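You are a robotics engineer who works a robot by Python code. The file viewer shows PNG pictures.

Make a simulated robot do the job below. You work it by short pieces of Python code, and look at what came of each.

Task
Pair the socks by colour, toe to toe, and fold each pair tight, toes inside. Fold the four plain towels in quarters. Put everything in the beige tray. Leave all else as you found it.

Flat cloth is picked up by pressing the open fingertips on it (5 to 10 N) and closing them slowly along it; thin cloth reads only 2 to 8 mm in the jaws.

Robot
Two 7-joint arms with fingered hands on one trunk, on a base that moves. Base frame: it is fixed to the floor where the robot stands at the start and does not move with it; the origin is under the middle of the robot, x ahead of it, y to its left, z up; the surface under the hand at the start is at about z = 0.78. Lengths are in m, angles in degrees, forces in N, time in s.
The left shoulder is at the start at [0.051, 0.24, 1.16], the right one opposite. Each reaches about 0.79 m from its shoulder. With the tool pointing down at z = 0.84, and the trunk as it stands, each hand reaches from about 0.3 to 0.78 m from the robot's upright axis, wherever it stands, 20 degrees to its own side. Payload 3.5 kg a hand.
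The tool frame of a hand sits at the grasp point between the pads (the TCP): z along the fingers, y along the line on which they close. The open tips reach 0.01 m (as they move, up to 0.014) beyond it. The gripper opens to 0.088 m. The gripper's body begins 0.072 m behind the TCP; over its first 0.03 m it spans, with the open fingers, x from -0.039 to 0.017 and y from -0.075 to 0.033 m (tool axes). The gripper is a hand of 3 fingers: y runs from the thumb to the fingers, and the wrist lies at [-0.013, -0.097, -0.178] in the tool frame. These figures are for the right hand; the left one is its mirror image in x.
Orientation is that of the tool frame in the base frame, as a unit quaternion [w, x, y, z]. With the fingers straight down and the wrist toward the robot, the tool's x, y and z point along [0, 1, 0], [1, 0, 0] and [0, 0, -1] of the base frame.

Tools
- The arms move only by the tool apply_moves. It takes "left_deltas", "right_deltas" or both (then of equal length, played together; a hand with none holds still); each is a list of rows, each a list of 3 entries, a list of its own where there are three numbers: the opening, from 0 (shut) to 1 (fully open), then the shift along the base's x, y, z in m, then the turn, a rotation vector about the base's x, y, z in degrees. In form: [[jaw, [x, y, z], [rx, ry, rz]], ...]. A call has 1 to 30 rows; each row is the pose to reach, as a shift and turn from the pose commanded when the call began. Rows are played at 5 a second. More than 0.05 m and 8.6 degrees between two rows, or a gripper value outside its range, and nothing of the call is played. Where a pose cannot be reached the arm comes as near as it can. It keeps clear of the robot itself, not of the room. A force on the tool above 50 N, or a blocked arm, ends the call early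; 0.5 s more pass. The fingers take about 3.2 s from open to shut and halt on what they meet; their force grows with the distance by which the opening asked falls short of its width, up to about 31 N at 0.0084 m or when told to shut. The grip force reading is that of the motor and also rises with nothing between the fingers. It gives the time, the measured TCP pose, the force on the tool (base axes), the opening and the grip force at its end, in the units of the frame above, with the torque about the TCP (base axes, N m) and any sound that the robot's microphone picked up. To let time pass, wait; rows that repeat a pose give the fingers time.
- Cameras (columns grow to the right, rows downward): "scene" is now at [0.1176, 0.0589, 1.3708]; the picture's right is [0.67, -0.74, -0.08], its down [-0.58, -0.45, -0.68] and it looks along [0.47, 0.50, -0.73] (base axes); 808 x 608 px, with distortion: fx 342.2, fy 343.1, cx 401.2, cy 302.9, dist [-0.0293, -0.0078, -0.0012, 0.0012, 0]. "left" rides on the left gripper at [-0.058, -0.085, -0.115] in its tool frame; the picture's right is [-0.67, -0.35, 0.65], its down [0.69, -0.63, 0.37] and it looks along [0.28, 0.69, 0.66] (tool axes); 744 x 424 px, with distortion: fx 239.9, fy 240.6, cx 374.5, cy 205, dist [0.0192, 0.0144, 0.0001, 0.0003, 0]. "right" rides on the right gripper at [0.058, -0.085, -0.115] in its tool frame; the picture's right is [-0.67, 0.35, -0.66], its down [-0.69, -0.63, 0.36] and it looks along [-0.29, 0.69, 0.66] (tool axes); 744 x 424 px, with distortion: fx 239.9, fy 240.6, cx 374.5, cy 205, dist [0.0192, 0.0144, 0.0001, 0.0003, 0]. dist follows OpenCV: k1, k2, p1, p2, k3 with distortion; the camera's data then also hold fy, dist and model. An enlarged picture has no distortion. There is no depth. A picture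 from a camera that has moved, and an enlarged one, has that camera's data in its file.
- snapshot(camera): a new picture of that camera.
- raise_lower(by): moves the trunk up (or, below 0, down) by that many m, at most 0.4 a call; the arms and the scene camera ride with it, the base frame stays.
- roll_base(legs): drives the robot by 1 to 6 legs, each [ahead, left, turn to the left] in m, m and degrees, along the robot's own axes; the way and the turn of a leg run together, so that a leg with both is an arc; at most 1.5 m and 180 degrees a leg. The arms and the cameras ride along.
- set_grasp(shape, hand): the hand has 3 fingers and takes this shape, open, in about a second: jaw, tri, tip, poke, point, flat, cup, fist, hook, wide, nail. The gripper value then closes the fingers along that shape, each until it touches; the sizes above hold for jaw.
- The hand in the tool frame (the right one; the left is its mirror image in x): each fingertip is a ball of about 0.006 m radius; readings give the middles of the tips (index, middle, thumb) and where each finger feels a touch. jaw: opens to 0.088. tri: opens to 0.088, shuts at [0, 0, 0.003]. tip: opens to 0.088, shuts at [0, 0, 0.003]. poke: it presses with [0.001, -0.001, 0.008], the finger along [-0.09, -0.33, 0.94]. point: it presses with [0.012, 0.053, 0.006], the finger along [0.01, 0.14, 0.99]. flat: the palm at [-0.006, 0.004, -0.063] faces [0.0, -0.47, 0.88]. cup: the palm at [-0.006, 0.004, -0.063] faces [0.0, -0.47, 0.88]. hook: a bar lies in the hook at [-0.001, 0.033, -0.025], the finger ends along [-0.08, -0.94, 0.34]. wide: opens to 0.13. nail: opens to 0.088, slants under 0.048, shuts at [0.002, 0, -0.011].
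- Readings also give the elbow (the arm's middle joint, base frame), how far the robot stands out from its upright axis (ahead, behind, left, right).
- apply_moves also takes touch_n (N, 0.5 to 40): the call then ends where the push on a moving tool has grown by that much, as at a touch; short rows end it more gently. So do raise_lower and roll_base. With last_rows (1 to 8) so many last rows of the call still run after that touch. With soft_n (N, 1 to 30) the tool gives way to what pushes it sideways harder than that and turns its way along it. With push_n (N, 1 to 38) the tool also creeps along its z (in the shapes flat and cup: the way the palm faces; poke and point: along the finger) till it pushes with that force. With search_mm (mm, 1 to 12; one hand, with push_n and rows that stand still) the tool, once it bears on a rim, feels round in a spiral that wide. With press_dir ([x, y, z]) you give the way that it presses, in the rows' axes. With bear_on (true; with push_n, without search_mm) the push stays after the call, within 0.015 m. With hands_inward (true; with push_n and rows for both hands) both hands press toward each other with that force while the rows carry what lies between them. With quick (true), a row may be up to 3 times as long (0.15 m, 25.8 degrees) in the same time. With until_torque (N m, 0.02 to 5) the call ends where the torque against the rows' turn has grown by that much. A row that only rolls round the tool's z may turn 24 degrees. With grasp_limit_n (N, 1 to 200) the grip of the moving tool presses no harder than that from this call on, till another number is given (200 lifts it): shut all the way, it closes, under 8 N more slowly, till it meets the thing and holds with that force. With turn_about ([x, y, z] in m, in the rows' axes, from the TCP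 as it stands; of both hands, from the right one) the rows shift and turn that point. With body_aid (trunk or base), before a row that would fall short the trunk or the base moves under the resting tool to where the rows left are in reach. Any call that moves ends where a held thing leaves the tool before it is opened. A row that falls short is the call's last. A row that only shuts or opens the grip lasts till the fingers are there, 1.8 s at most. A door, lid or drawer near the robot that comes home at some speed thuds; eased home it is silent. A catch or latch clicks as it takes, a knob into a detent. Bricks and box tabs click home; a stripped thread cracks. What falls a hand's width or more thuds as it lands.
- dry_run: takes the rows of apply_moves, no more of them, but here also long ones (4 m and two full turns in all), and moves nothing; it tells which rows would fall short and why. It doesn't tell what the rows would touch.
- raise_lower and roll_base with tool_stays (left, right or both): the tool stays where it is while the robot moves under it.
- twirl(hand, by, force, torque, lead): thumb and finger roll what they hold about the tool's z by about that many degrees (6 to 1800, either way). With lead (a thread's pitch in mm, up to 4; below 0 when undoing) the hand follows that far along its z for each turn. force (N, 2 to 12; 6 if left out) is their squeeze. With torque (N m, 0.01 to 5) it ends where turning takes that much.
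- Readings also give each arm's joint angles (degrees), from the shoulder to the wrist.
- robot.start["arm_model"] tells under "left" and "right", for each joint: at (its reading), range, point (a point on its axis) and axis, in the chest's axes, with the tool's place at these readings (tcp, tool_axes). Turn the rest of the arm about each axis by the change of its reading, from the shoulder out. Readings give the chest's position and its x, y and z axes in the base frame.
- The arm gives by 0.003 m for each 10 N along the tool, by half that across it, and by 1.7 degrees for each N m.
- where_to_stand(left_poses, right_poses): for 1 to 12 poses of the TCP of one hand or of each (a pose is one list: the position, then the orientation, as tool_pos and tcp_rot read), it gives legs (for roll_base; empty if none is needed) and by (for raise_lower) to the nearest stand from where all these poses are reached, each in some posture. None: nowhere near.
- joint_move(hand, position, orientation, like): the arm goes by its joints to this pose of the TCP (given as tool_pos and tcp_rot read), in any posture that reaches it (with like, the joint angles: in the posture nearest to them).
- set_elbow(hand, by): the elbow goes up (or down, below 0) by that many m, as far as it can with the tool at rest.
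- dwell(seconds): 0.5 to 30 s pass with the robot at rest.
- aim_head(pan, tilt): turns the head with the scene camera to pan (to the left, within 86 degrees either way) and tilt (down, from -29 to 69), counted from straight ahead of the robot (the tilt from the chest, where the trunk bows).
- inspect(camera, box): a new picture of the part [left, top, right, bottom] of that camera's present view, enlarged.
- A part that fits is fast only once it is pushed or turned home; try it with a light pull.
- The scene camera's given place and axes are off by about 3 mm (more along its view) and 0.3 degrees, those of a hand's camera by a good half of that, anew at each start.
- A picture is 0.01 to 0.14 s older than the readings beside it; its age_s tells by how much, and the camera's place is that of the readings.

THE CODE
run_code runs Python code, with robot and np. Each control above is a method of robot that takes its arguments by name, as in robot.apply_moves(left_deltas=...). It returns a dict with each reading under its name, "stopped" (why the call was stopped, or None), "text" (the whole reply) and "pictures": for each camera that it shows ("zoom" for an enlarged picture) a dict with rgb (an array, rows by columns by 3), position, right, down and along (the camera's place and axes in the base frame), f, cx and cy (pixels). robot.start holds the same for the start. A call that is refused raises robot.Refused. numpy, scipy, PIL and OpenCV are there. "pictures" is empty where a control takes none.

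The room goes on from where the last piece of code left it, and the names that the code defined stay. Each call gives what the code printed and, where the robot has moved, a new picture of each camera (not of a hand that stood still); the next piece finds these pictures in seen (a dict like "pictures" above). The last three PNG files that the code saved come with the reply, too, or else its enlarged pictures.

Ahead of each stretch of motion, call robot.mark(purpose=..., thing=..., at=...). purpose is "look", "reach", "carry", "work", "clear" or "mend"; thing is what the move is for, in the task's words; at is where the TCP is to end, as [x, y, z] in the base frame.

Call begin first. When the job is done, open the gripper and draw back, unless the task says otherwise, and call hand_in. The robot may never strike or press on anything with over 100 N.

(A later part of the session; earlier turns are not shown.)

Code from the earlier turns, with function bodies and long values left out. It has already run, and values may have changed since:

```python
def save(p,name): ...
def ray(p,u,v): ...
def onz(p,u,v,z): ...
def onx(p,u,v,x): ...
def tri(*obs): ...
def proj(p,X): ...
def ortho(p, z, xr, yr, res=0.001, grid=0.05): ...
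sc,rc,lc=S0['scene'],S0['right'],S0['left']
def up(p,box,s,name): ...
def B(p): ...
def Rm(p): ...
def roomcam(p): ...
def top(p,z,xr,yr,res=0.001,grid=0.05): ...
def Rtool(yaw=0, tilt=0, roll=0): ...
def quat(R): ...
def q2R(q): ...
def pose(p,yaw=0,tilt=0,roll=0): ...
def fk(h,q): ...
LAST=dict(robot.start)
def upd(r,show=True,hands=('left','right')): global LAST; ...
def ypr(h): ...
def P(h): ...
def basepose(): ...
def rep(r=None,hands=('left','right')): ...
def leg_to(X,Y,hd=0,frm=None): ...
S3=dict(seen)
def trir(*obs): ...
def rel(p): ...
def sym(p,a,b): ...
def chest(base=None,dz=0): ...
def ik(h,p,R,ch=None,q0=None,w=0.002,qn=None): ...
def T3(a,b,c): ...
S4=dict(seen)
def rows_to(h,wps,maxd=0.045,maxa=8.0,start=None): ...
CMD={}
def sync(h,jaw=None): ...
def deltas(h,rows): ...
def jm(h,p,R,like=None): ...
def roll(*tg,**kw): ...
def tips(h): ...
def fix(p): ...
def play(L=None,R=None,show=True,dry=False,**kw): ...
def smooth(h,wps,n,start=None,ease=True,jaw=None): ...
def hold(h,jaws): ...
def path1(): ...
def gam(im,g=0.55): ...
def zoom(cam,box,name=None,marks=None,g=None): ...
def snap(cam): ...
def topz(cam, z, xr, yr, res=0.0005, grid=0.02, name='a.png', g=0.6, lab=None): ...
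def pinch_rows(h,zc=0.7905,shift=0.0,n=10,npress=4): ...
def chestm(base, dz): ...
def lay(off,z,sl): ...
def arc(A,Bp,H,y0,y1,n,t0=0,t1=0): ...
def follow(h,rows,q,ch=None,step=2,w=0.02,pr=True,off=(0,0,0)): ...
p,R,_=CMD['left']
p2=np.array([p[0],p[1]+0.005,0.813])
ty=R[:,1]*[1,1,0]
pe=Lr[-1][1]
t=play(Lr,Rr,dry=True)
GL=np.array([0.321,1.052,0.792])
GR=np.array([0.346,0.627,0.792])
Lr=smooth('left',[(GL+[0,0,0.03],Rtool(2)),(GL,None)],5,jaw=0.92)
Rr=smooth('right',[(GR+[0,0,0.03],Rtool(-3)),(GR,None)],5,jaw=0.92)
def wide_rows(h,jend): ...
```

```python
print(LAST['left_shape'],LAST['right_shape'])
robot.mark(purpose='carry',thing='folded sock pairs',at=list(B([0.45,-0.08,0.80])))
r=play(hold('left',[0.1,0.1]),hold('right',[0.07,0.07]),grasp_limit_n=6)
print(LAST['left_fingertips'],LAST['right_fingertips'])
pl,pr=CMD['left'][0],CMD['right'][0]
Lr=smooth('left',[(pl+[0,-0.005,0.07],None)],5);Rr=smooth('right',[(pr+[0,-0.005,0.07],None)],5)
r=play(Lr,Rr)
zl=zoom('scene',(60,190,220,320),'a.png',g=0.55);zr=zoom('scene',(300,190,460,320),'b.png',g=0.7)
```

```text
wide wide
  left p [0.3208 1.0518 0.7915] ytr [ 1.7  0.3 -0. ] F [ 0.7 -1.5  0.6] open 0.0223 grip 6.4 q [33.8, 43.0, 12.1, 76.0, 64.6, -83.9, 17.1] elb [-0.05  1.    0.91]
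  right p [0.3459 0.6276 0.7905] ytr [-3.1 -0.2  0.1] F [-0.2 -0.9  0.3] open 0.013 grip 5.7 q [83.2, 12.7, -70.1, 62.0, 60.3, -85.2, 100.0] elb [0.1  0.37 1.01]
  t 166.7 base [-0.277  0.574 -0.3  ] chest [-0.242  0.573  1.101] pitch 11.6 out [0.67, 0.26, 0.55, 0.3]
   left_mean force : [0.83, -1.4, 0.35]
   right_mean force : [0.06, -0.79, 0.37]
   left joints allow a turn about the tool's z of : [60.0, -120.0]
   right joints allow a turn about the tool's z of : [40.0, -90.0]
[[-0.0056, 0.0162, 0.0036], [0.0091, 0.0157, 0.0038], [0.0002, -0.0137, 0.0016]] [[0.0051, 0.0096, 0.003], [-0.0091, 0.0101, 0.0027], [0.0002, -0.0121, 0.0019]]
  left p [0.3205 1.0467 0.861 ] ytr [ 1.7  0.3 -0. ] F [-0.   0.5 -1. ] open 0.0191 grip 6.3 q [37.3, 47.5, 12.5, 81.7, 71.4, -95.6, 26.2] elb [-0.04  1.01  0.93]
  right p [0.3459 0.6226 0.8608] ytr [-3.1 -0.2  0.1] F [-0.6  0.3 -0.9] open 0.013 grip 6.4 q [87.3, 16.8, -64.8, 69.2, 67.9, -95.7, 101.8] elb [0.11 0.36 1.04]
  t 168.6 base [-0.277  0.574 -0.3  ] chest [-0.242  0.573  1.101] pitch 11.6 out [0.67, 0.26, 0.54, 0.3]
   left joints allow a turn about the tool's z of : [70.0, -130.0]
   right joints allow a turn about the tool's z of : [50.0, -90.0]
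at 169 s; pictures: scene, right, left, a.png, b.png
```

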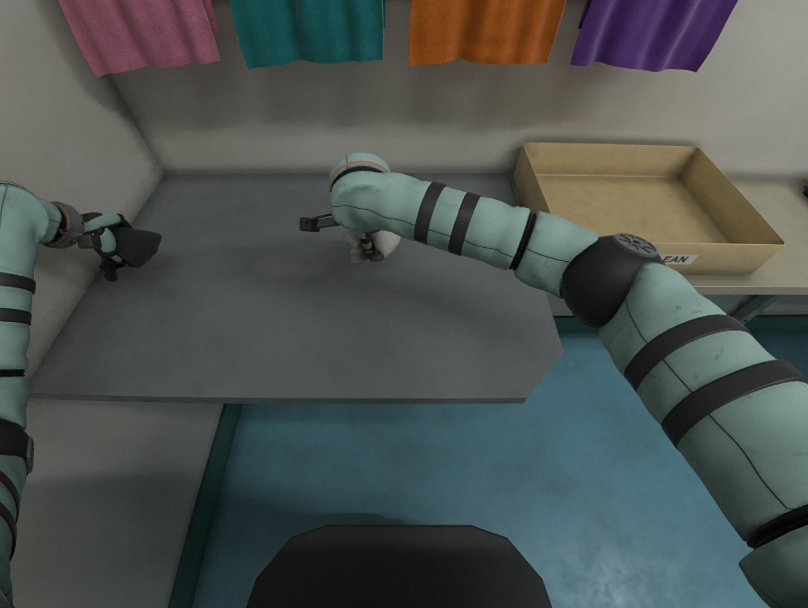

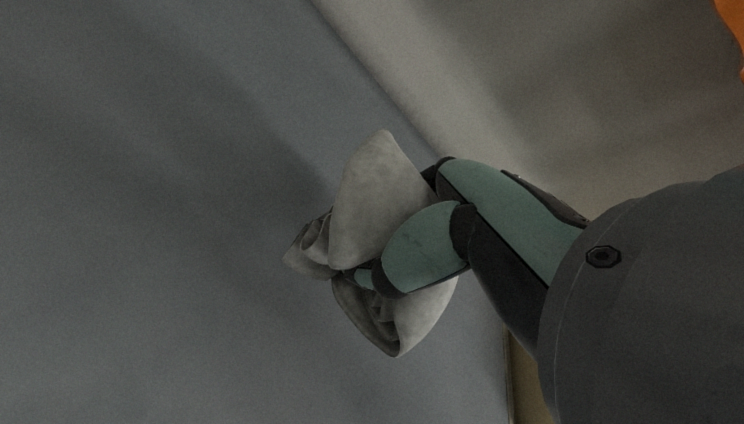

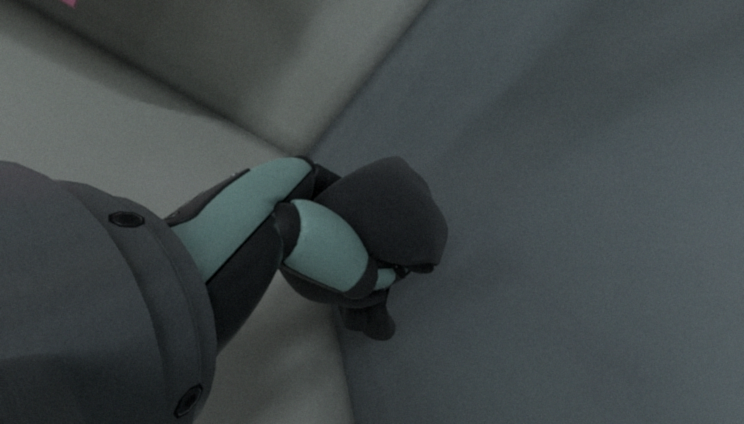

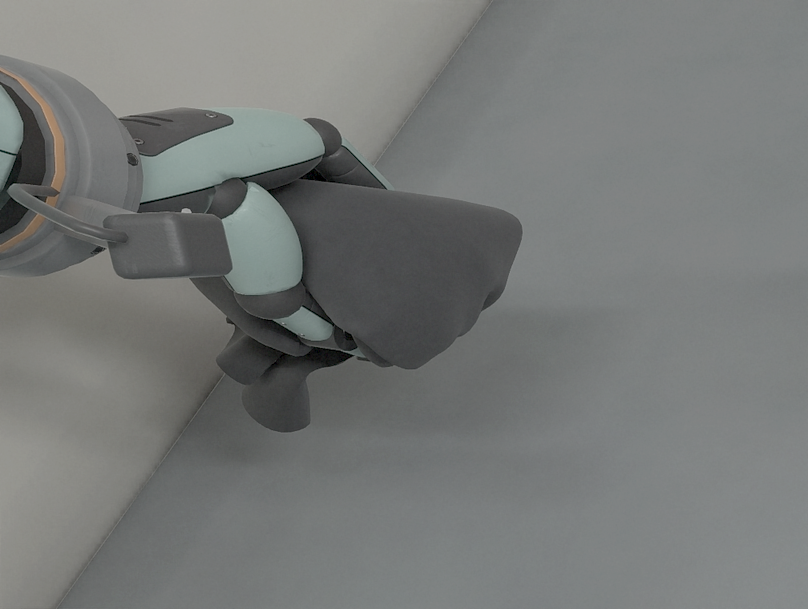

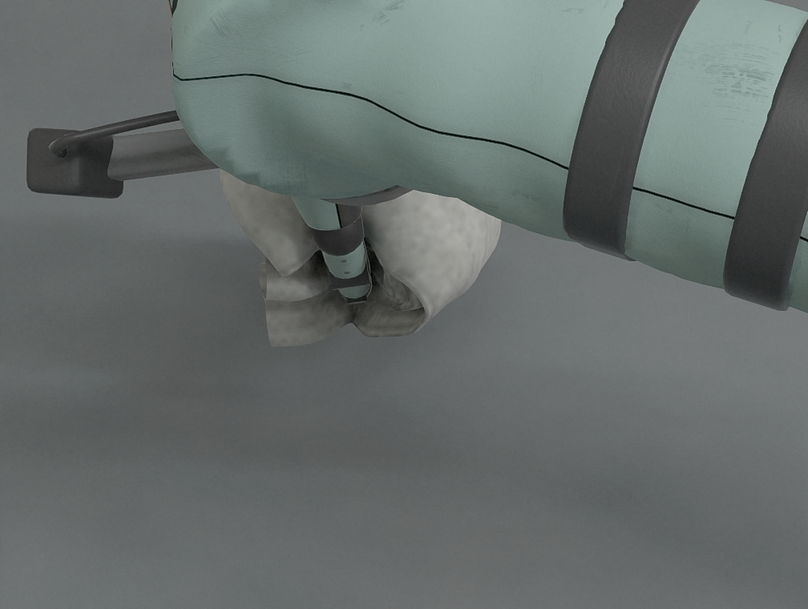

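```python
b=basepose();bb=np.array([b[0],b[1],0])
Lr=smooth('left',[(bb+[0.53,0.22,0.95],Rtool(-45))],9);Rr=smooth('right',[(bb+[0.60,-0.075,0.95],Rtool(0))],9)
t=play(Lr,Rr,dry=True)
if 'short' not in t:
    r=play(Lr,Rr)
    if not r['stopped']:
        r=roll((-0.05,0.0,0))
```

```text
['every row is in reach']
  left p [0.2532 0.7935 0.9502] ytr [-45.1   0.3  -0.3] F [-1.4  0.1  1.2] open 0.0168 grip 5.8 q [47.7, 46.9, -4.6, 109.6, 105.7, -114.8, 33.8] elb [0.   0.99 0.95]
  right p [0.3236 0.499  0.9497] ytr [-0.2  0.   0.2] F [-1.3  0.6 -0.4] open 0.013 grip 5.9 q [86.2, 42.4, -57.8, 96.3, 83.1, -104.7, 100.6] elb [0.1  0.23 1.08]
  t 172.1 base [-0.277  0.574 -0.3  ] chest [-0.242  0.572  1.101] pitch 11.6 out [0.64, 0.26, 0.5, 0.4]
   left joints allow a turn about the tool's z of : [80.0, -100.0]
   right joints allow a turn about the tool's z of : [90.0, -130.0]
  left p [0.4808 0.2    0.95  ] ytr [-45.1   0.2  -0.4] F [-0.3 -0.8 -0.2] open 0.0168 grip 5.7 q [47.8, 46.9, -4.6, 109.5, 105.6, -114.8, 33.8] elb [0.23 0.4  0.95]
  right p [ 0.5509 -0.095   0.9498] ytr [-0.2 -0.1  0.3] F [-2.1 -0.  -0.7] open 0.013 grip 6.0 q [86.2, 42.5, -57.8, 96.4, 83.3, -104.8, 100.7] elb [ 0.32 -0.36  1.08]
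  t 193.0 base [-0.047 -0.021 -0.1  ] chest [-0.014 -0.023  1.101] pitch 11.6 out [0.64, 0.26, 0.5, 0.4]
at 193 s; pictures: scene, right, left
```

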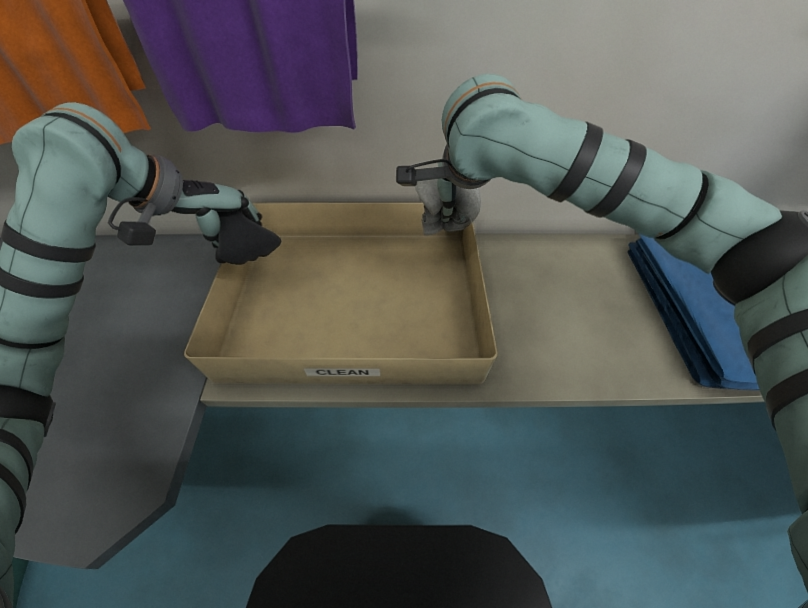

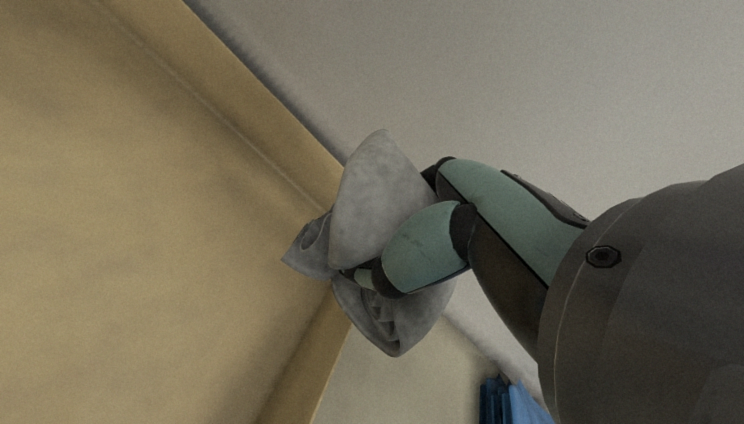

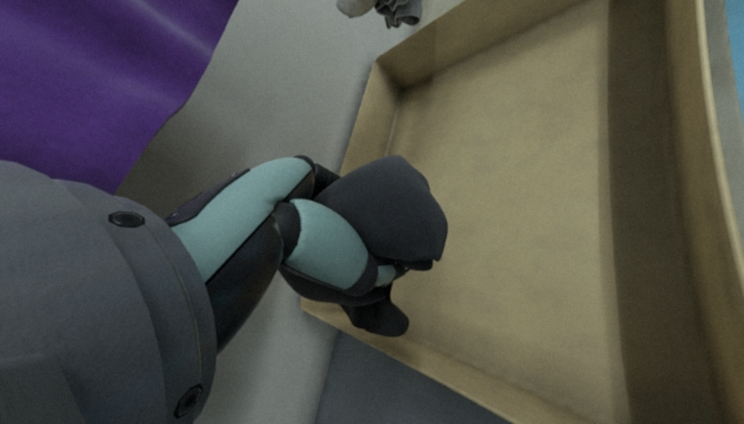

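```python
S7=dict(seen);s7=fix(S7['scene']);scf=fix(sc);s3=fix(S3['scene']);s4=fix(S4['scene'])
print('NL',trir((s7,185,355),(scf,385,367),(s3,498,276),(s4,509,201)))
print('NR',trir((s7,496,357),(scf,672,527),(s3,765,387)))
print('FR',trir((S7['left'],377,61),(scf,702,336),(s3,770,256)))
print('FL',trir((S7['left'],301,308),(scf,476,258),(s3,557,191),(s4,586,92)))
print('floor FR',trir((S7['left'],399,91),(scf,678,367),(s3,741,287)))
save(top(s7,0.875,(0.28,0.72),(-0.22,0.34),0.0006,0.02),'a.png')
save(top(s7,0.786,(0.28,0.72),(-0.22,0.34),0.0006,0.02),'b.png')
```

```text
NL (array([0.3521, 0.2796, 0.868 ]), [0.001, 0.0014, 0.0004, 0.0014])
NR (array([ 0.3431, -0.1534,  0.8787]), [0.0004, 0.0004, 0.0002])
FR (array([ 0.679 , -0.1582,  0.8695]), [0.0069, 0.0044, 0.0025])
FL (array([0.6938, 0.2776, 0.861 ]), [0.0054, 0.0035, 0.002, 0.0039])
floor FR (array([ 0.6805, -0.1611,  0.7822]), [0.0031, 0.0014, 0.0025])
at 193 s; pictures: a.png, b.png
```

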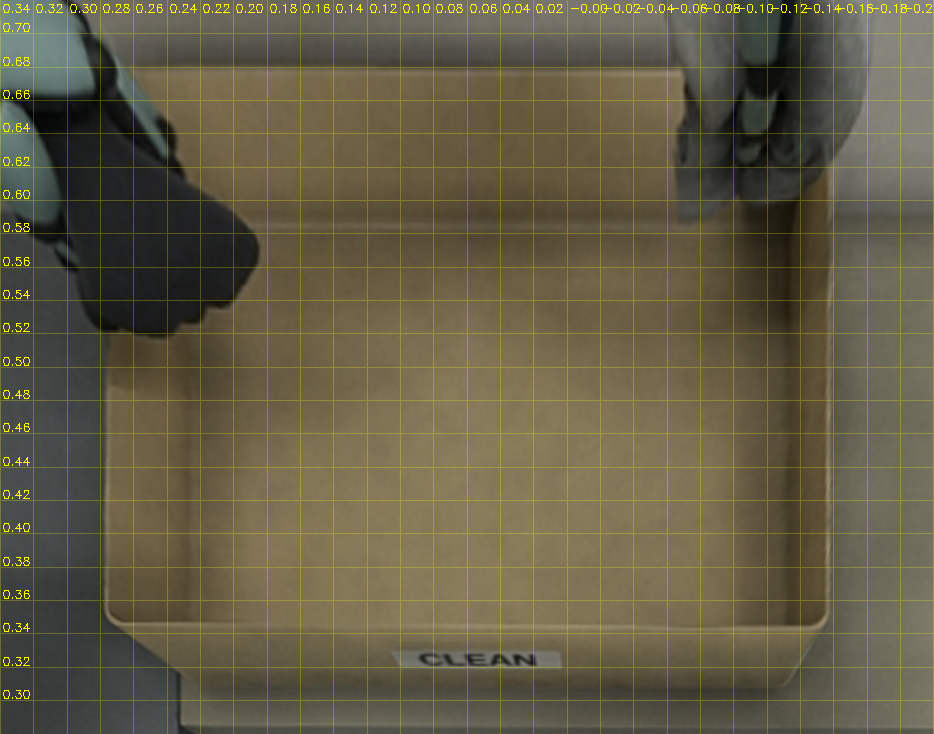

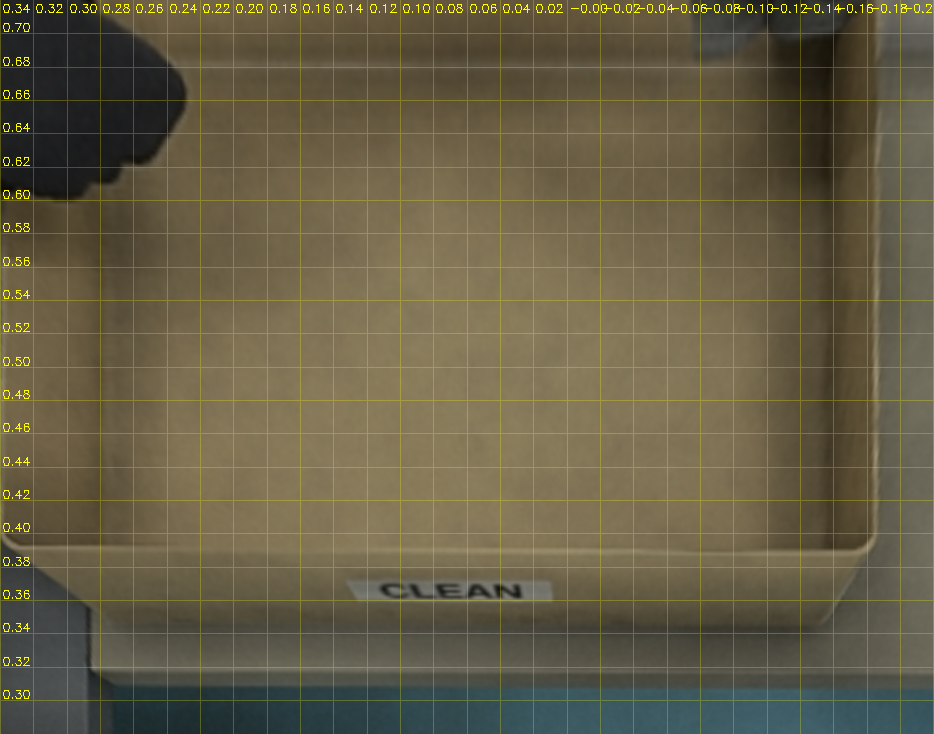

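```python
TR=np.array([0.595,-0.083,0.80])
robot.mark(purpose='carry',thing='grey pair',at=list(B(TR)))
Rr=smooth('right',[(TR+[-0.005,0,0.08],None),(TR,None)],8)
r=play(None,Rr)
p,R,j=CMD['right']
r=play(None,[(j,p+[0,0,-0.003*i],R) for i in range(1,4)],touch_n=5)
```

```text
right p [ 0.5935 -0.0822  0.7999] ytr [-0.2 -0.1  0.3] F [-0.7 -1.  -1.8] open 0.013 grip 6.1 q [75.1, 30.8, -62.8, 76.6, 60.0, -82.2, 88.0] elb [ 0.32 -0.32  1.  ]
  t 196.2 base [-0.047 -0.021 -0.1  ] chest [-0.015 -0.021  1.101] pitch 11.6 out [0.69, 0.26, 0.5, 0.37]
   right joints allow a turn about the tool's z of : [70.0, -90.0]
STOPPED: stopped in row 3 (right hand): the force on the tool changed by as much as was asked; the commanded pose now lies on the row's line, as far along as the tool got
  right p [ 0.5944 -0.0818  0.7948] ytr [-0.2  0.   0.2] F [-0.7 -0.4  0.5] open 0.013 grip 6.0 q [74.7, 30.3, -62.9, 75.8, 59.3, -81.4, 87.6] elb [ 0.32 -0.32  1.  ]
  t 197.9 base [-0.047 -0.021 -0.1  ] chest [-0.015 -0.021  1.101] pitch 11.6 out [0.69, 0.26, 0.5, 0.37]
   right joints allow a turn about the tool's z of : [70.0, -90.0]
   stopped in row 3 (right hand) : the force on the tool changed by as much as was asked; the commanded pose now lies on the row's line, as far along as the tool got
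at 198 s; pictures: scene, right
```

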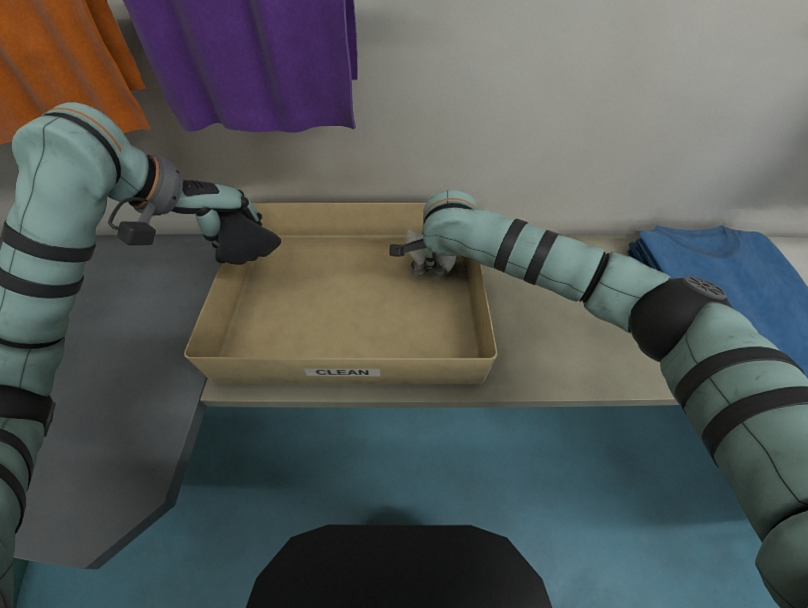

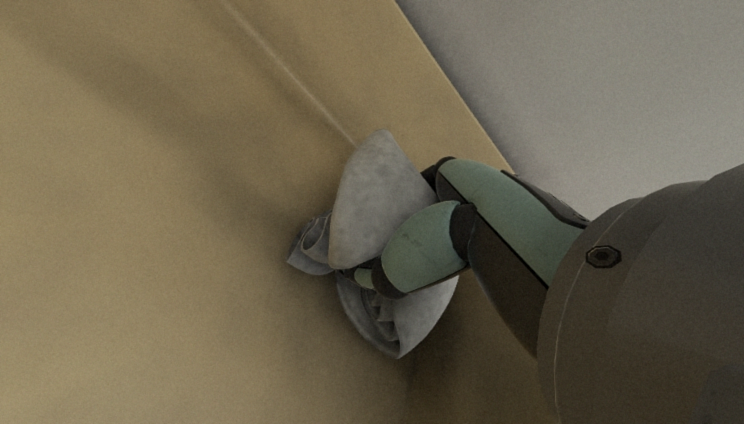

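```python
robot.mark(purpose='clear',thing='grey pair',at=list(B([0.47,-0.27,0.98])))
p,R,j=CMD['right'];p2=p+[0,0,0.0008]
r=play(None,[(0.45,p2,R),(0.88,p2,R),(0.88,p2,R)],show=True)
zr=zoom('right',(180,80,520,400),'a.png',g=0.7)
Rr=smooth('right',[(p2+[0,0,0.06],None),(p2+[-0.02,-0.03,0.14],None),([0.48,-0.28,0.98],None)],10)
r=play(None,Rr)
z1=zoom('scene',(370,190,510,300),'b.png',g=0.8)
```

```text
right p [ 0.5946 -0.0822  0.795 ] ytr [-0.2  0.   0.2] F [-0.7 -0.6 -0.3] open 0.1143 grip 0.0 q [74.7, 30.4, -62.8, 75.8, 59.3, -81.4, 87.6] elb [ 0.32 -0.32  1.  ]
  t 201.3 base [-0.047 -0.021 -0.1  ] chest [-0.015 -0.021  1.101] pitch 11.6 out [0.72, 0.26, 0.5, 0.37]
   left_mean force : [-0.2, -1.72, -1.16]
   right_mean force : [-0.57, -0.57, -0.27]
   right joints allow a turn about the tool's z of : [70.0, -90.0]
  right p [ 0.4796 -0.2806  0.9802] ytr [-0.1  0.   0.3] F [-0.7 -0.6  0. ] open 0.1143 grip 0.0 q [69.4, 78.6, -42.8, 119.4, 93.1, -94.0, 86.0] elb [ 0.2  -0.51  1.11]
  t 205.1 base [-0.047 -0.021 -0.1  ] chest [-0.016 -0.022  1.101] pitch 11.5 out [0.6, 0.26, 0.5, 0.56]
   right joints allow a turn about the tool's z of : [60.0, -110.0]
at 206 s; pictures: scene, right, a.png, b.png
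```

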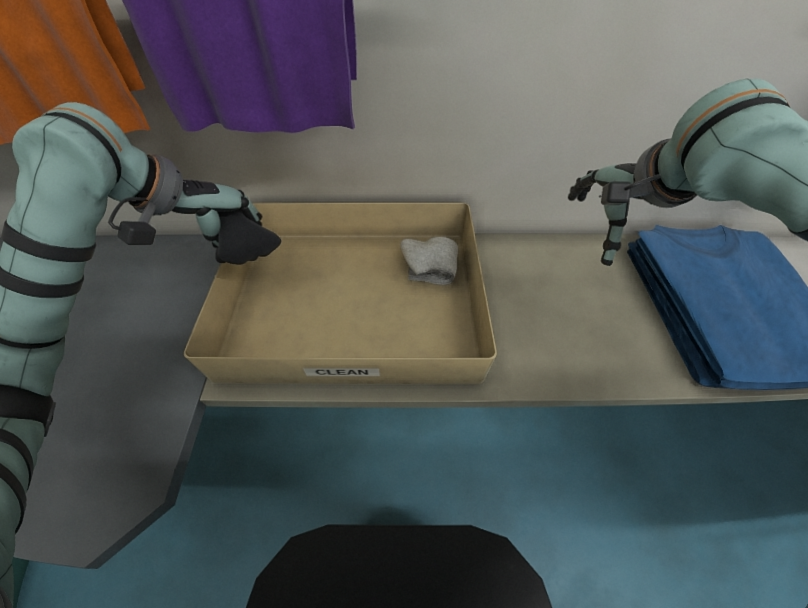

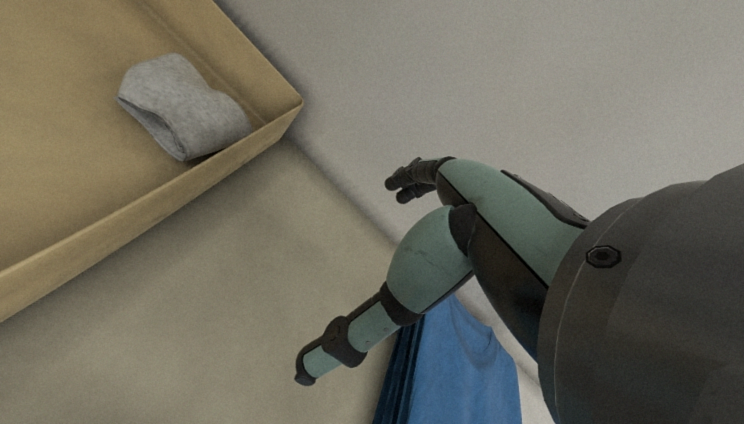

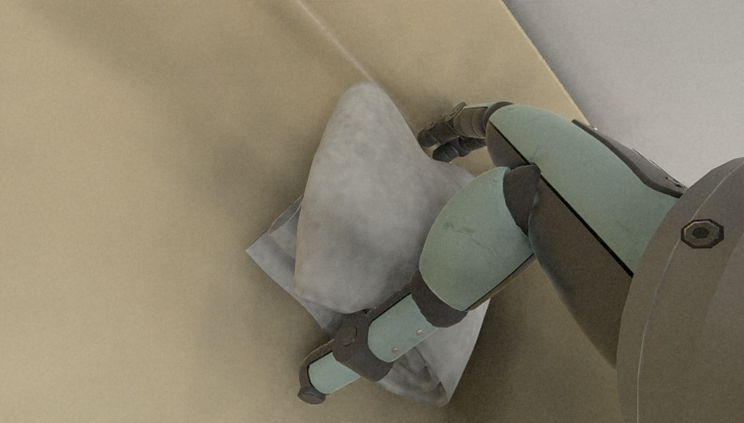

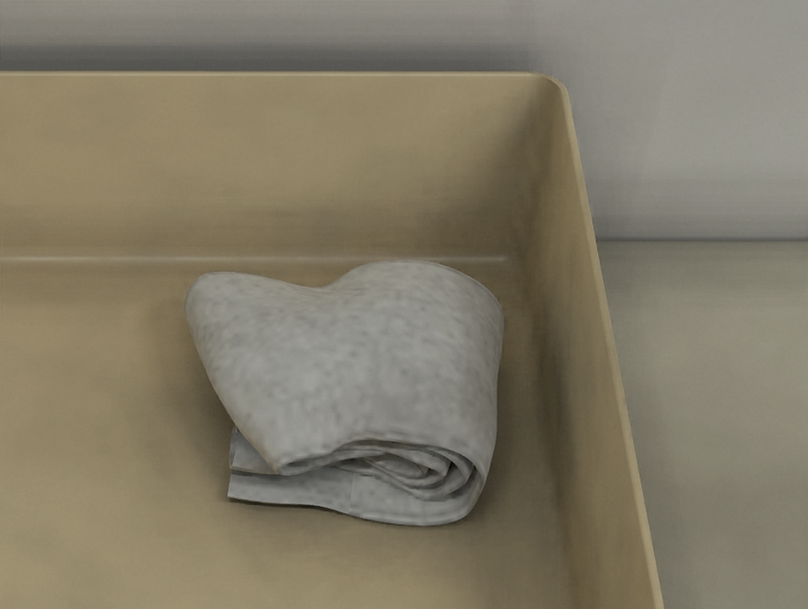

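```python
TL=np.array([0.455,-0.07,0.80])
robot.mark(purpose='carry',thing='black pair',at=list(B(TL)))
Lr=smooth('left',[([0.46,-0.03,0.92],Rtool(-85)),(TL+[0,0,0.05],Rtool(-90)),(TL+[0,0,-0.004],None)],14)
t=play(Lr,None,dry=True)
w_,o=follow('left',Lr,LAST['left_joint angles'],None,4)
if 'short' not in t:
    r=play(Lr,None)
    zl=zoom('left',(260,60,660,424),'a.png',g=0.55)
```

```text
['every row is in reach']
   [0.479 0.179 0.95 ] [  49.4   44.7   -6.8  108.8  105.2 -114.8   33. ] 0.0 0.0 [0.24 0.39 0.95]
   [0.468 0.049 0.94 ] [  59.    30.4  -18.2  103.7  104.2 -115.9   26.5] 0.0 0.0 [0.28 0.31 0.94]
   [ 0.459 -0.04   0.913] [  63.5   17.4  -23.4   91.8  103.  -115.3   10.9] 0.0 0.0 [0.3  0.23 0.94]
   [ 0.455 -0.07   0.808] [  55.5   10.   -26.9   82.3   89.2 -103.5   -8.4] 0.0 0.0 [0.26 0.21 0.9 ]
   [ 0.455 -0.07   0.796] [  54.5    9.6  -27.    81.3   87.8 -102.1  -10.5] 0.0 0.0 [0.26 0.21 0.89]
  left p [ 0.4542 -0.0705  0.7968] ytr [-90.    0.1   0.2] F [-0.4 -0.4  3.2] open 0.0157 grip 5.9 q [56.4, 13.5, -32.4, 82.3, 90.0, -96.8, -9.7] elb [0.27 0.22 0.9 ]
  t 208.9 base [-0.047 -0.021 -0.1  ] chest [-0.016 -0.023  1.102] pitch 11.5 out [0.6, 0.26, 0.32, 0.56]
   left joints allow a turn about the tool's z of : [70.0, -100.0]
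at 209 s; pictures: scene, left, a.png
```

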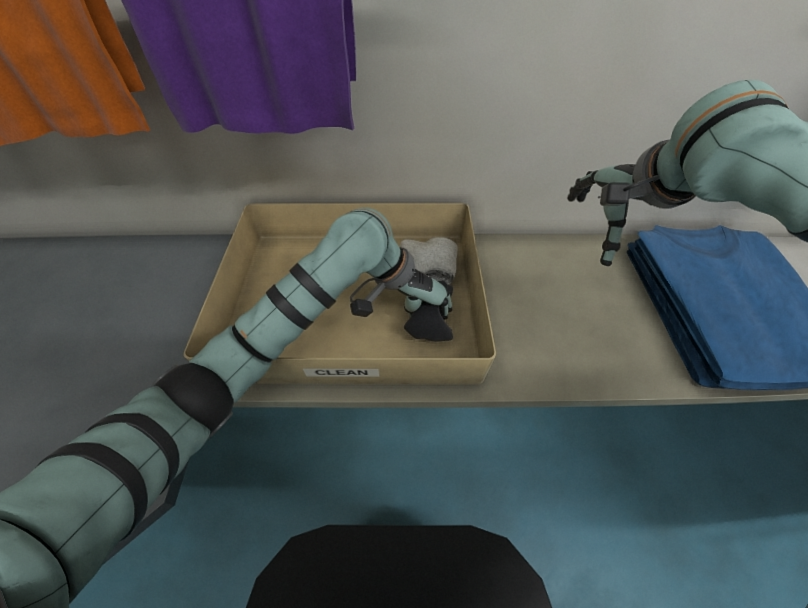

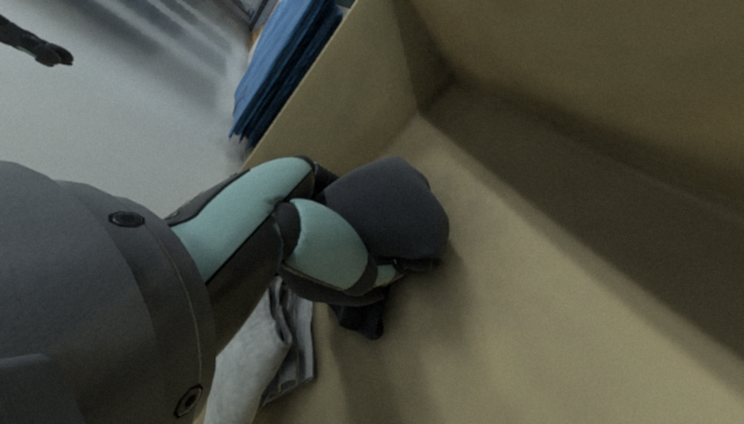

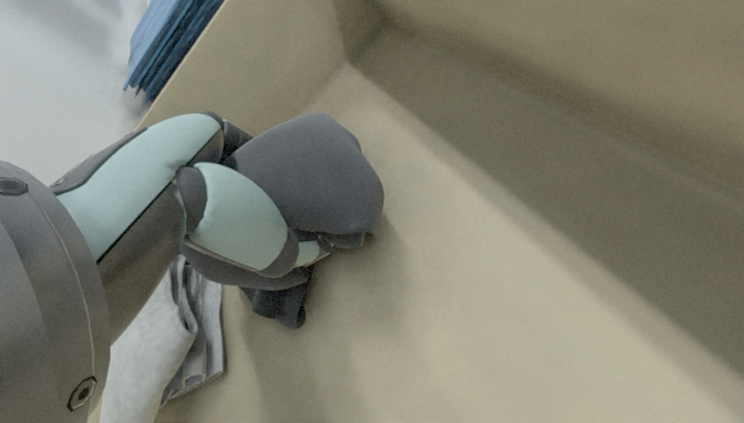

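```python
robot.mark(purpose='clear',thing='black pair',at=list(B([0.43,0.0,0.95])))
p,R,j=CMD['left'];p2=p+[0,0.002,0.0003]
r=play([(0.45,p2,R),(0.88,p2,R),(0.88,p2,R)],None)
print(LAST['left_fingertips'])
zl=zoom('left',(260,60,660,424),'a.png',g=0.55)
```

```text
left p [ 0.4542 -0.0665  0.7964] ytr [-90.    0.1   0.2] F [-0.4 -0.8  0.4] open 0.1143 grip 0.1 q [56.1, 14.0, -32.2, 82.8, 90.4, -97.1, -9.8] elb [0.27 0.23 0.9 ]
  t 211.9 base [-0.047 -0.021 -0.1  ] chest [-0.016 -0.023  1.102] pitch 11.5 out [0.6, 0.26, 0.32, 0.56]
   left_mean force : [-0.27, -0.76, 0.54]
   right_mean force : [-1.37, -0.22, -0.06]
   left joints allow a turn about the tool's z of : [80.0, -100.0]
[[-0.0054, 0.0634, -0.0058], [0.0094, 0.0622, -0.0055], [-0.0005, -0.0637, -0.0057]]
at 212 s; pictures: scene, left, a.png
```

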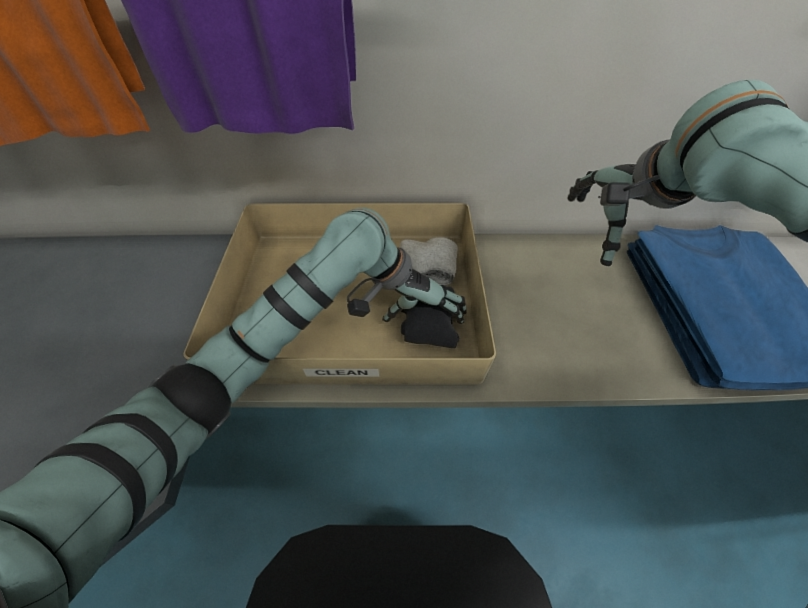

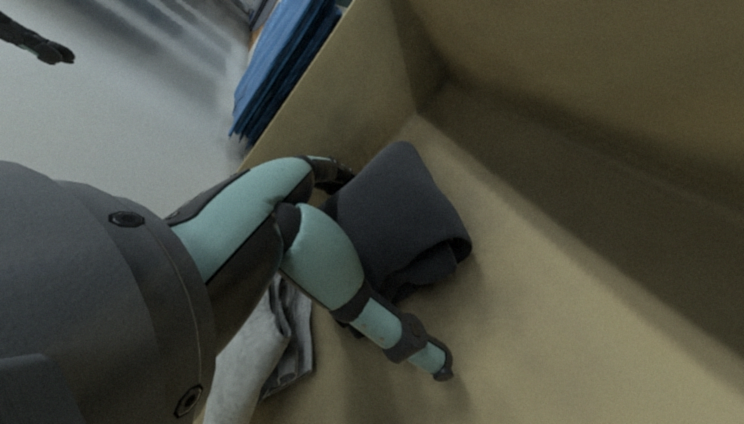

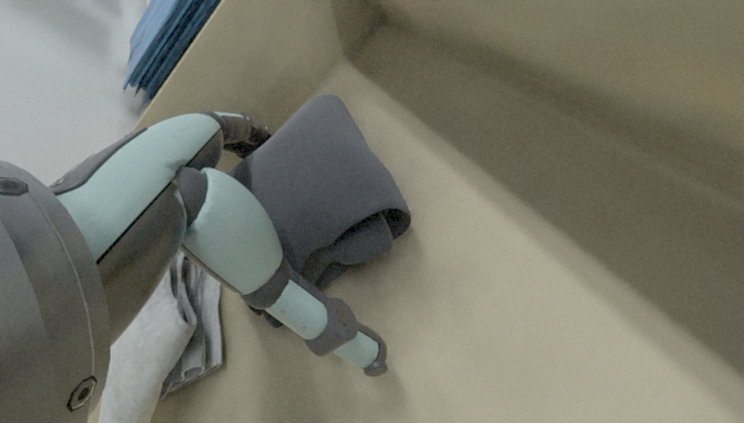

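```python
p,R,j=CMD['left']
Lr=smooth('left',[(p+[0,0,0.07],None),(p+[-0.01,0.05,0.15],Rtool(-80)),([0.42,0.22,1.03],Rtool(-40,15))],12)
t=play(Lr,None,dry=True)
r=play(Lr,None)
z1=zoom('scene',(360,200,520,380),'a.png',g=0.7)
upd(robot.set_grasp(shape='jaw',hand='left'),False);upd(robot.set_grasp(shape='jaw',hand='right'),False)
sync('left',1.0);sync('right',1.0)
upd(robot.aim_head(pan=12,tilt=12),False)
```

```text
['every row is in reach']
  left p [0.419  0.2213 1.0297] ytr [-40.1  15.1   0.1] F [0.4 0.9 2.3] open 0.1143 grip 0.1 q [36.6, 59.0, 11.4, 127.4, 109.9, -100.8, 38.9] elb [0.17 0.46 0.98]
  t 215.4 base [-0.047 -0.021 -0.1  ] chest [-0.016 -0.022  1.101] pitch 11.5 out [0.6, 0.26, 0.56, 0.56]
   left joints allow a turn about the tool's z of : [80.0, -90.0]
at 220 s; pictures: scene, right, left, a.png
```

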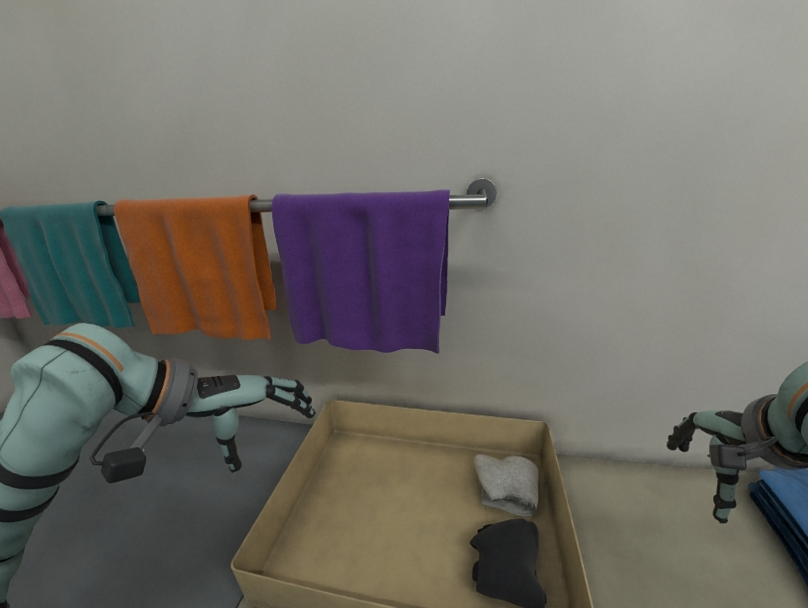

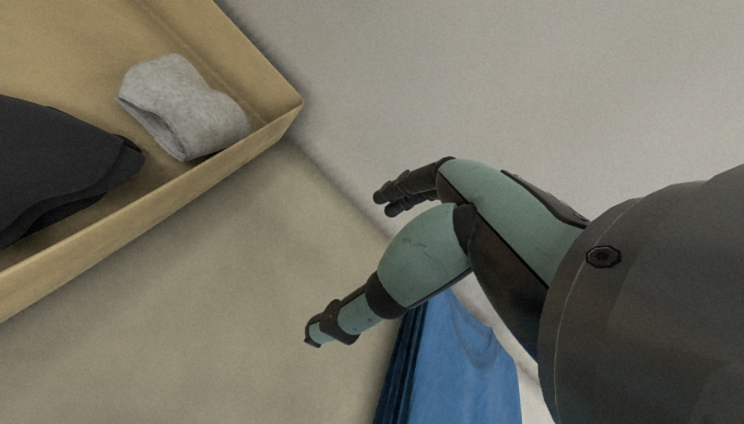

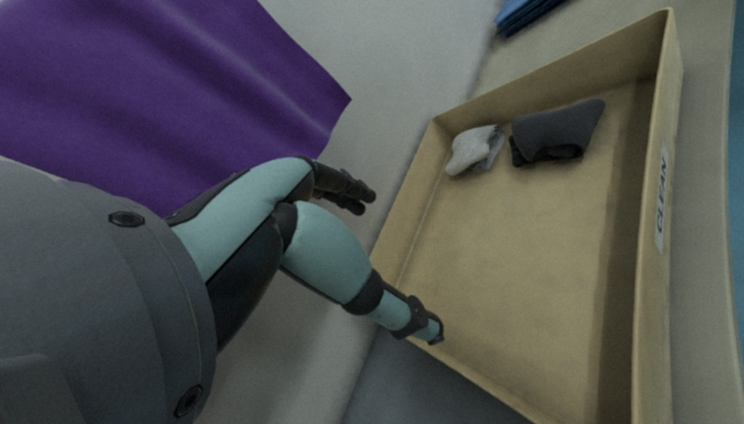

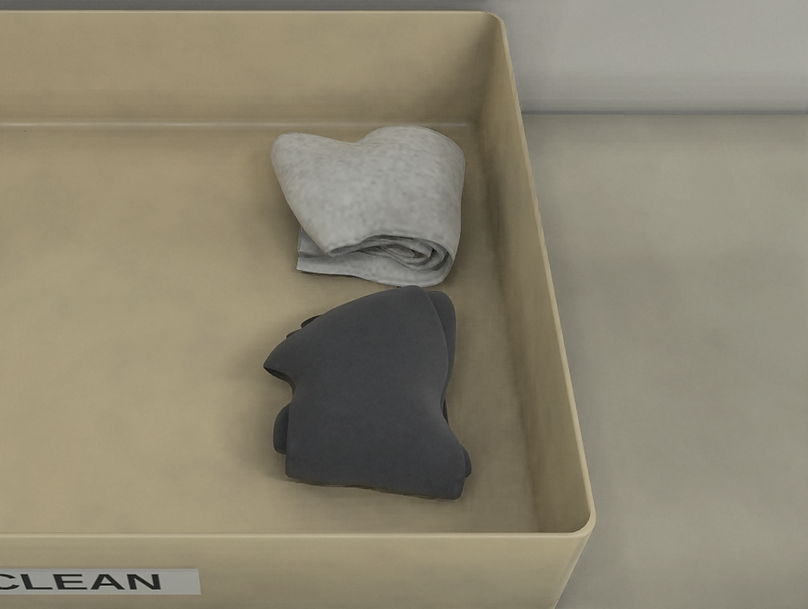

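```python
S8=dict(seen);s8=fix(S8['scene'])
za=zoom('scene',(415,165,505,230),'a.png',g=0.8)
zb=zoom('scene',(225,170,315,235),'b.png',g=0.8)
up(rc,(350,75,420,145),10,'c.png')
print(Rm(s8['position']))
```

```text
[ 0.1459547  -0.00323183  1.34      ]
at 223 s; pictures: a.png, b.png, c.png
```

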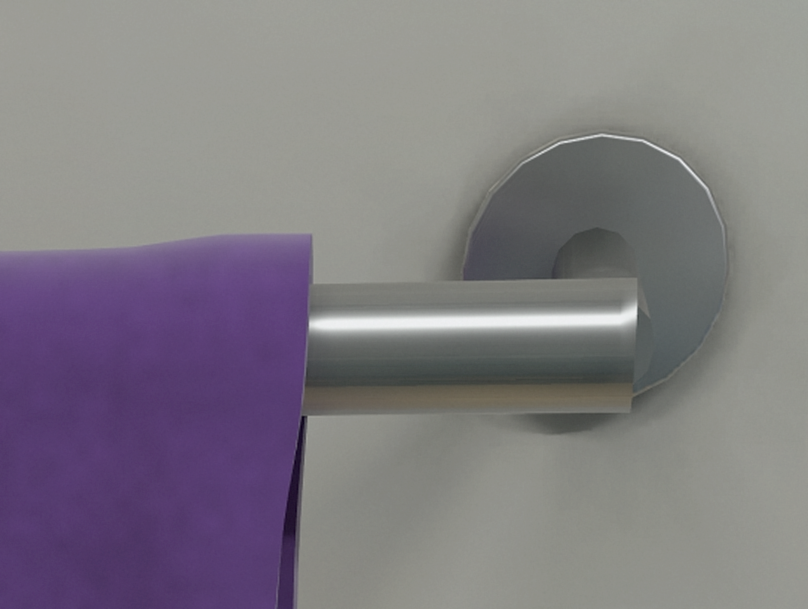

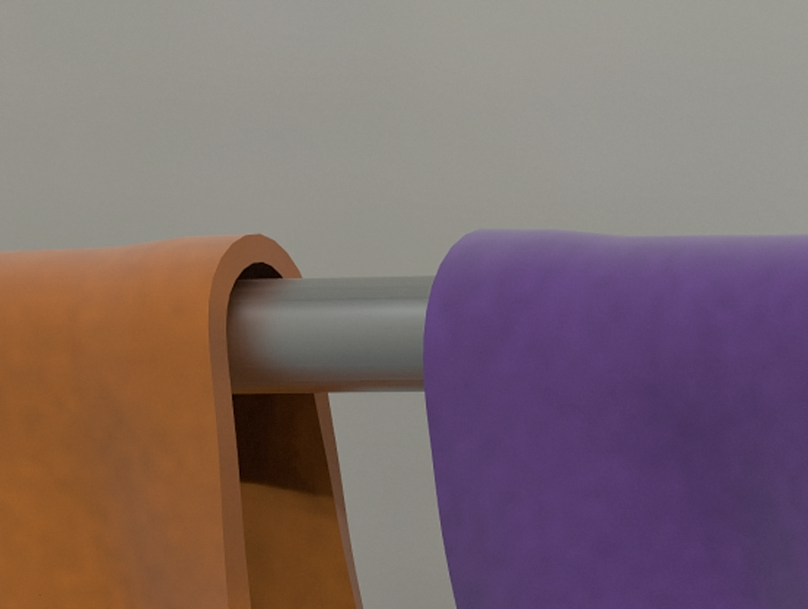

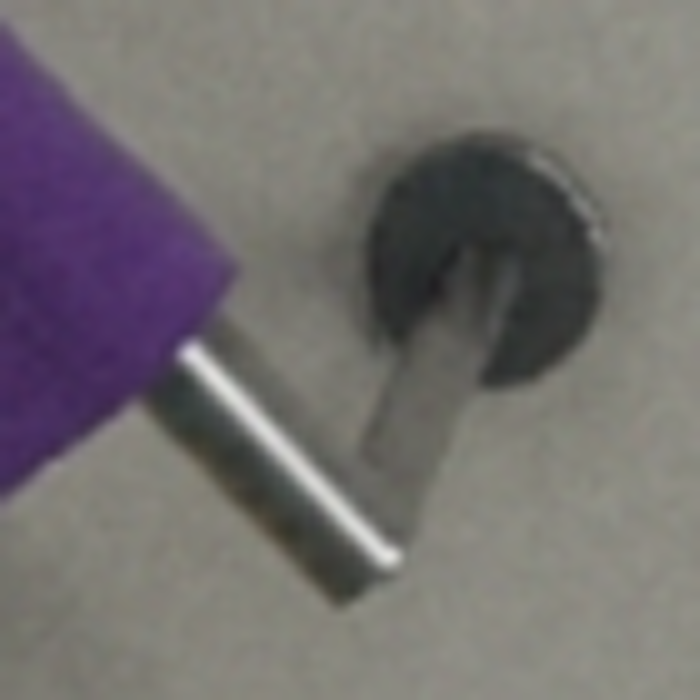

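```python
print('rail end',trir((za,634,345),(rc,387.7,131.8),(S3['right'],467,148.5)))
print('rail end2',trir((za,634,345),(S4['right'],509,122.5)))
def onX(p,u,v,X):
    o,d=ray(p,u,v);o=Rm(o);d=Rm(d);return (o+d*(X-o[0])/d[0]).round(4)
for X in (0.585,0.59,0.595):
    print(X,'top/bot',onX(za,400,282,X),onX(za,400,413,X),'gap',onX(zb,370,277,X),onX(zb,370,392,X),'towel top',onX(za,100,249,X),onX(za,280,235,X))
print('edges',onX(za,308,330,0.578),onX(zb,423,350,0.578),onX(zb,215,330,0.578))
print('hem',onX(s8,439,352,0.58),onX(s8,296,342,0.58),onX(s8,446,315,0.605))
```

```text
rail end (array([ 0.5851, -0.0192,  1.2835]), [0.0003, 0.0012, 0.0012])
rail end2 (array([ 0.5886, -0.0193,  1.282 ]), [0.0013, 0.0013])
0.585 top/bot [0.585  0.0122 1.2925] [0.585  0.0117 1.2751] gap [0.585  0.2747 1.2923] [0.585  0.2785 1.2748] towel top [0.585  0.0532 1.2976] [0.585  0.0285 1.2989]
0.59 top/bot [0.59   0.0124 1.292 ] [0.59   0.0119 1.2744] gap [0.59   0.2778 1.2917] [0.59   0.2817 1.2741] towel top [0.59   0.0539 1.2971] [0.59   0.0289 1.2985]
0.595 top/bot [0.595  0.0125 1.2914] [0.595  0.012  1.2736] gap [0.595  0.281  1.2912] [0.595  0.2849 1.2733] towel top [0.595  0.0545 1.2967] [0.595  0.0292 1.298 ]
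edges [0.578  0.0241 1.2872] [0.578  0.2636 1.2821] [0.578  0.2986 1.2855]
hem [0.58   0.0358 1.0717] [0.58   0.2651 1.0715] [0.605  0.0281 1.1205]
at 223 s; pictures: none, as the robot has not moved
```

```python
XR,ZR=0.588,1.283
yc=0.144
robot.mark(purpose='reach',thing='purple towel',at=list(B([XR,yc+0.095,ZR])))
RL=Rtool(-6,90);RR=Rtool(6,90)
PL=np.array([XR,yc+0.095,ZR]);PR=np.array([XR,yc-0.095,ZR])
Lr=smooth('left',[([0.46,0.25,1.18],Rtool(-20,58)),(PL-RL[:,2]*0.055,RL)],16,jaw=0.5)
Rr=smooth('right',[([0.47,-0.09,1.17],Rtool(6,55)),(PR-RR[:,2]*0.055,RR)],16,jaw=0.5)
t=play(Lr+[(0.5,PL,RL)],Rr+[(0.5,PR,RR)],dry=True)
w_,o=follow('left',Lr,LAST['left_joint angles'],None,4);w_,o=follow('right',Rr,LAST['right_joint angles'],None,4)
```

```text
['every row is in reach']
   [0.42  0.224 1.04 ] [  35.7   58.    13.9  127.8  108.6 -100.    38.3] 0.0 0.0 [0.17 0.46 0.97]
   [0.435 0.243 1.112] [ 35.8  49.9  25.6 132.3  95.7 -94.   38. ] 0.0 0.0 [0.17 0.44 0.94]
   [0.461 0.25  1.182] [ 42.2  38.8  27.3 134.4  74.1 -85.3  36.1] 0.0 0.0 [0.21 0.39 0.92]
   [0.503 0.249 1.248] [ 49.9  26.5  22.3 129.5  45.6 -64.3  22.5] 0.0 0.0 [0.25 0.32 0.91]
   [0.533 0.245 1.283] [ 54.6  19.9  19.6 122.   30.1 -46.9  13.8] 0.0 0.0 [0.27 0.28 0.91]
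   [ 0.478 -0.27   0.992] [ 70.4  77.9 -42.7 121.6  90.6 -94.6  88.9] 0.0 0.0 [ 0.21 -0.51  1.11]
   [ 0.471 -0.187  1.078] [  78.7   69.3  -42.1  134.8   74.4 -106.3  108.2] 0.0 0.0 [ 0.25 -0.48  1.11]
   [ 0.47  -0.1    1.161] [  88.2   52.6  -48.2  135.8   54.1 -120.1  116.3] 0.0 0.0 [ 0.31 -0.41  1.11]
   [ 0.5   -0.008  1.241] [ 101.8   39.7  -63.7  118.8   23.5 -113.1  119.1] 0.0 0.0 [ 0.34 -0.32  1.15]
   [0.533 0.043 1.283] [ 109.6   32.   -72.6  100.6    7.5 -104.3  124.6] 0.0 0.0 [ 0.34 -0.27  1.18]
at 224 s; pictures: scene
```

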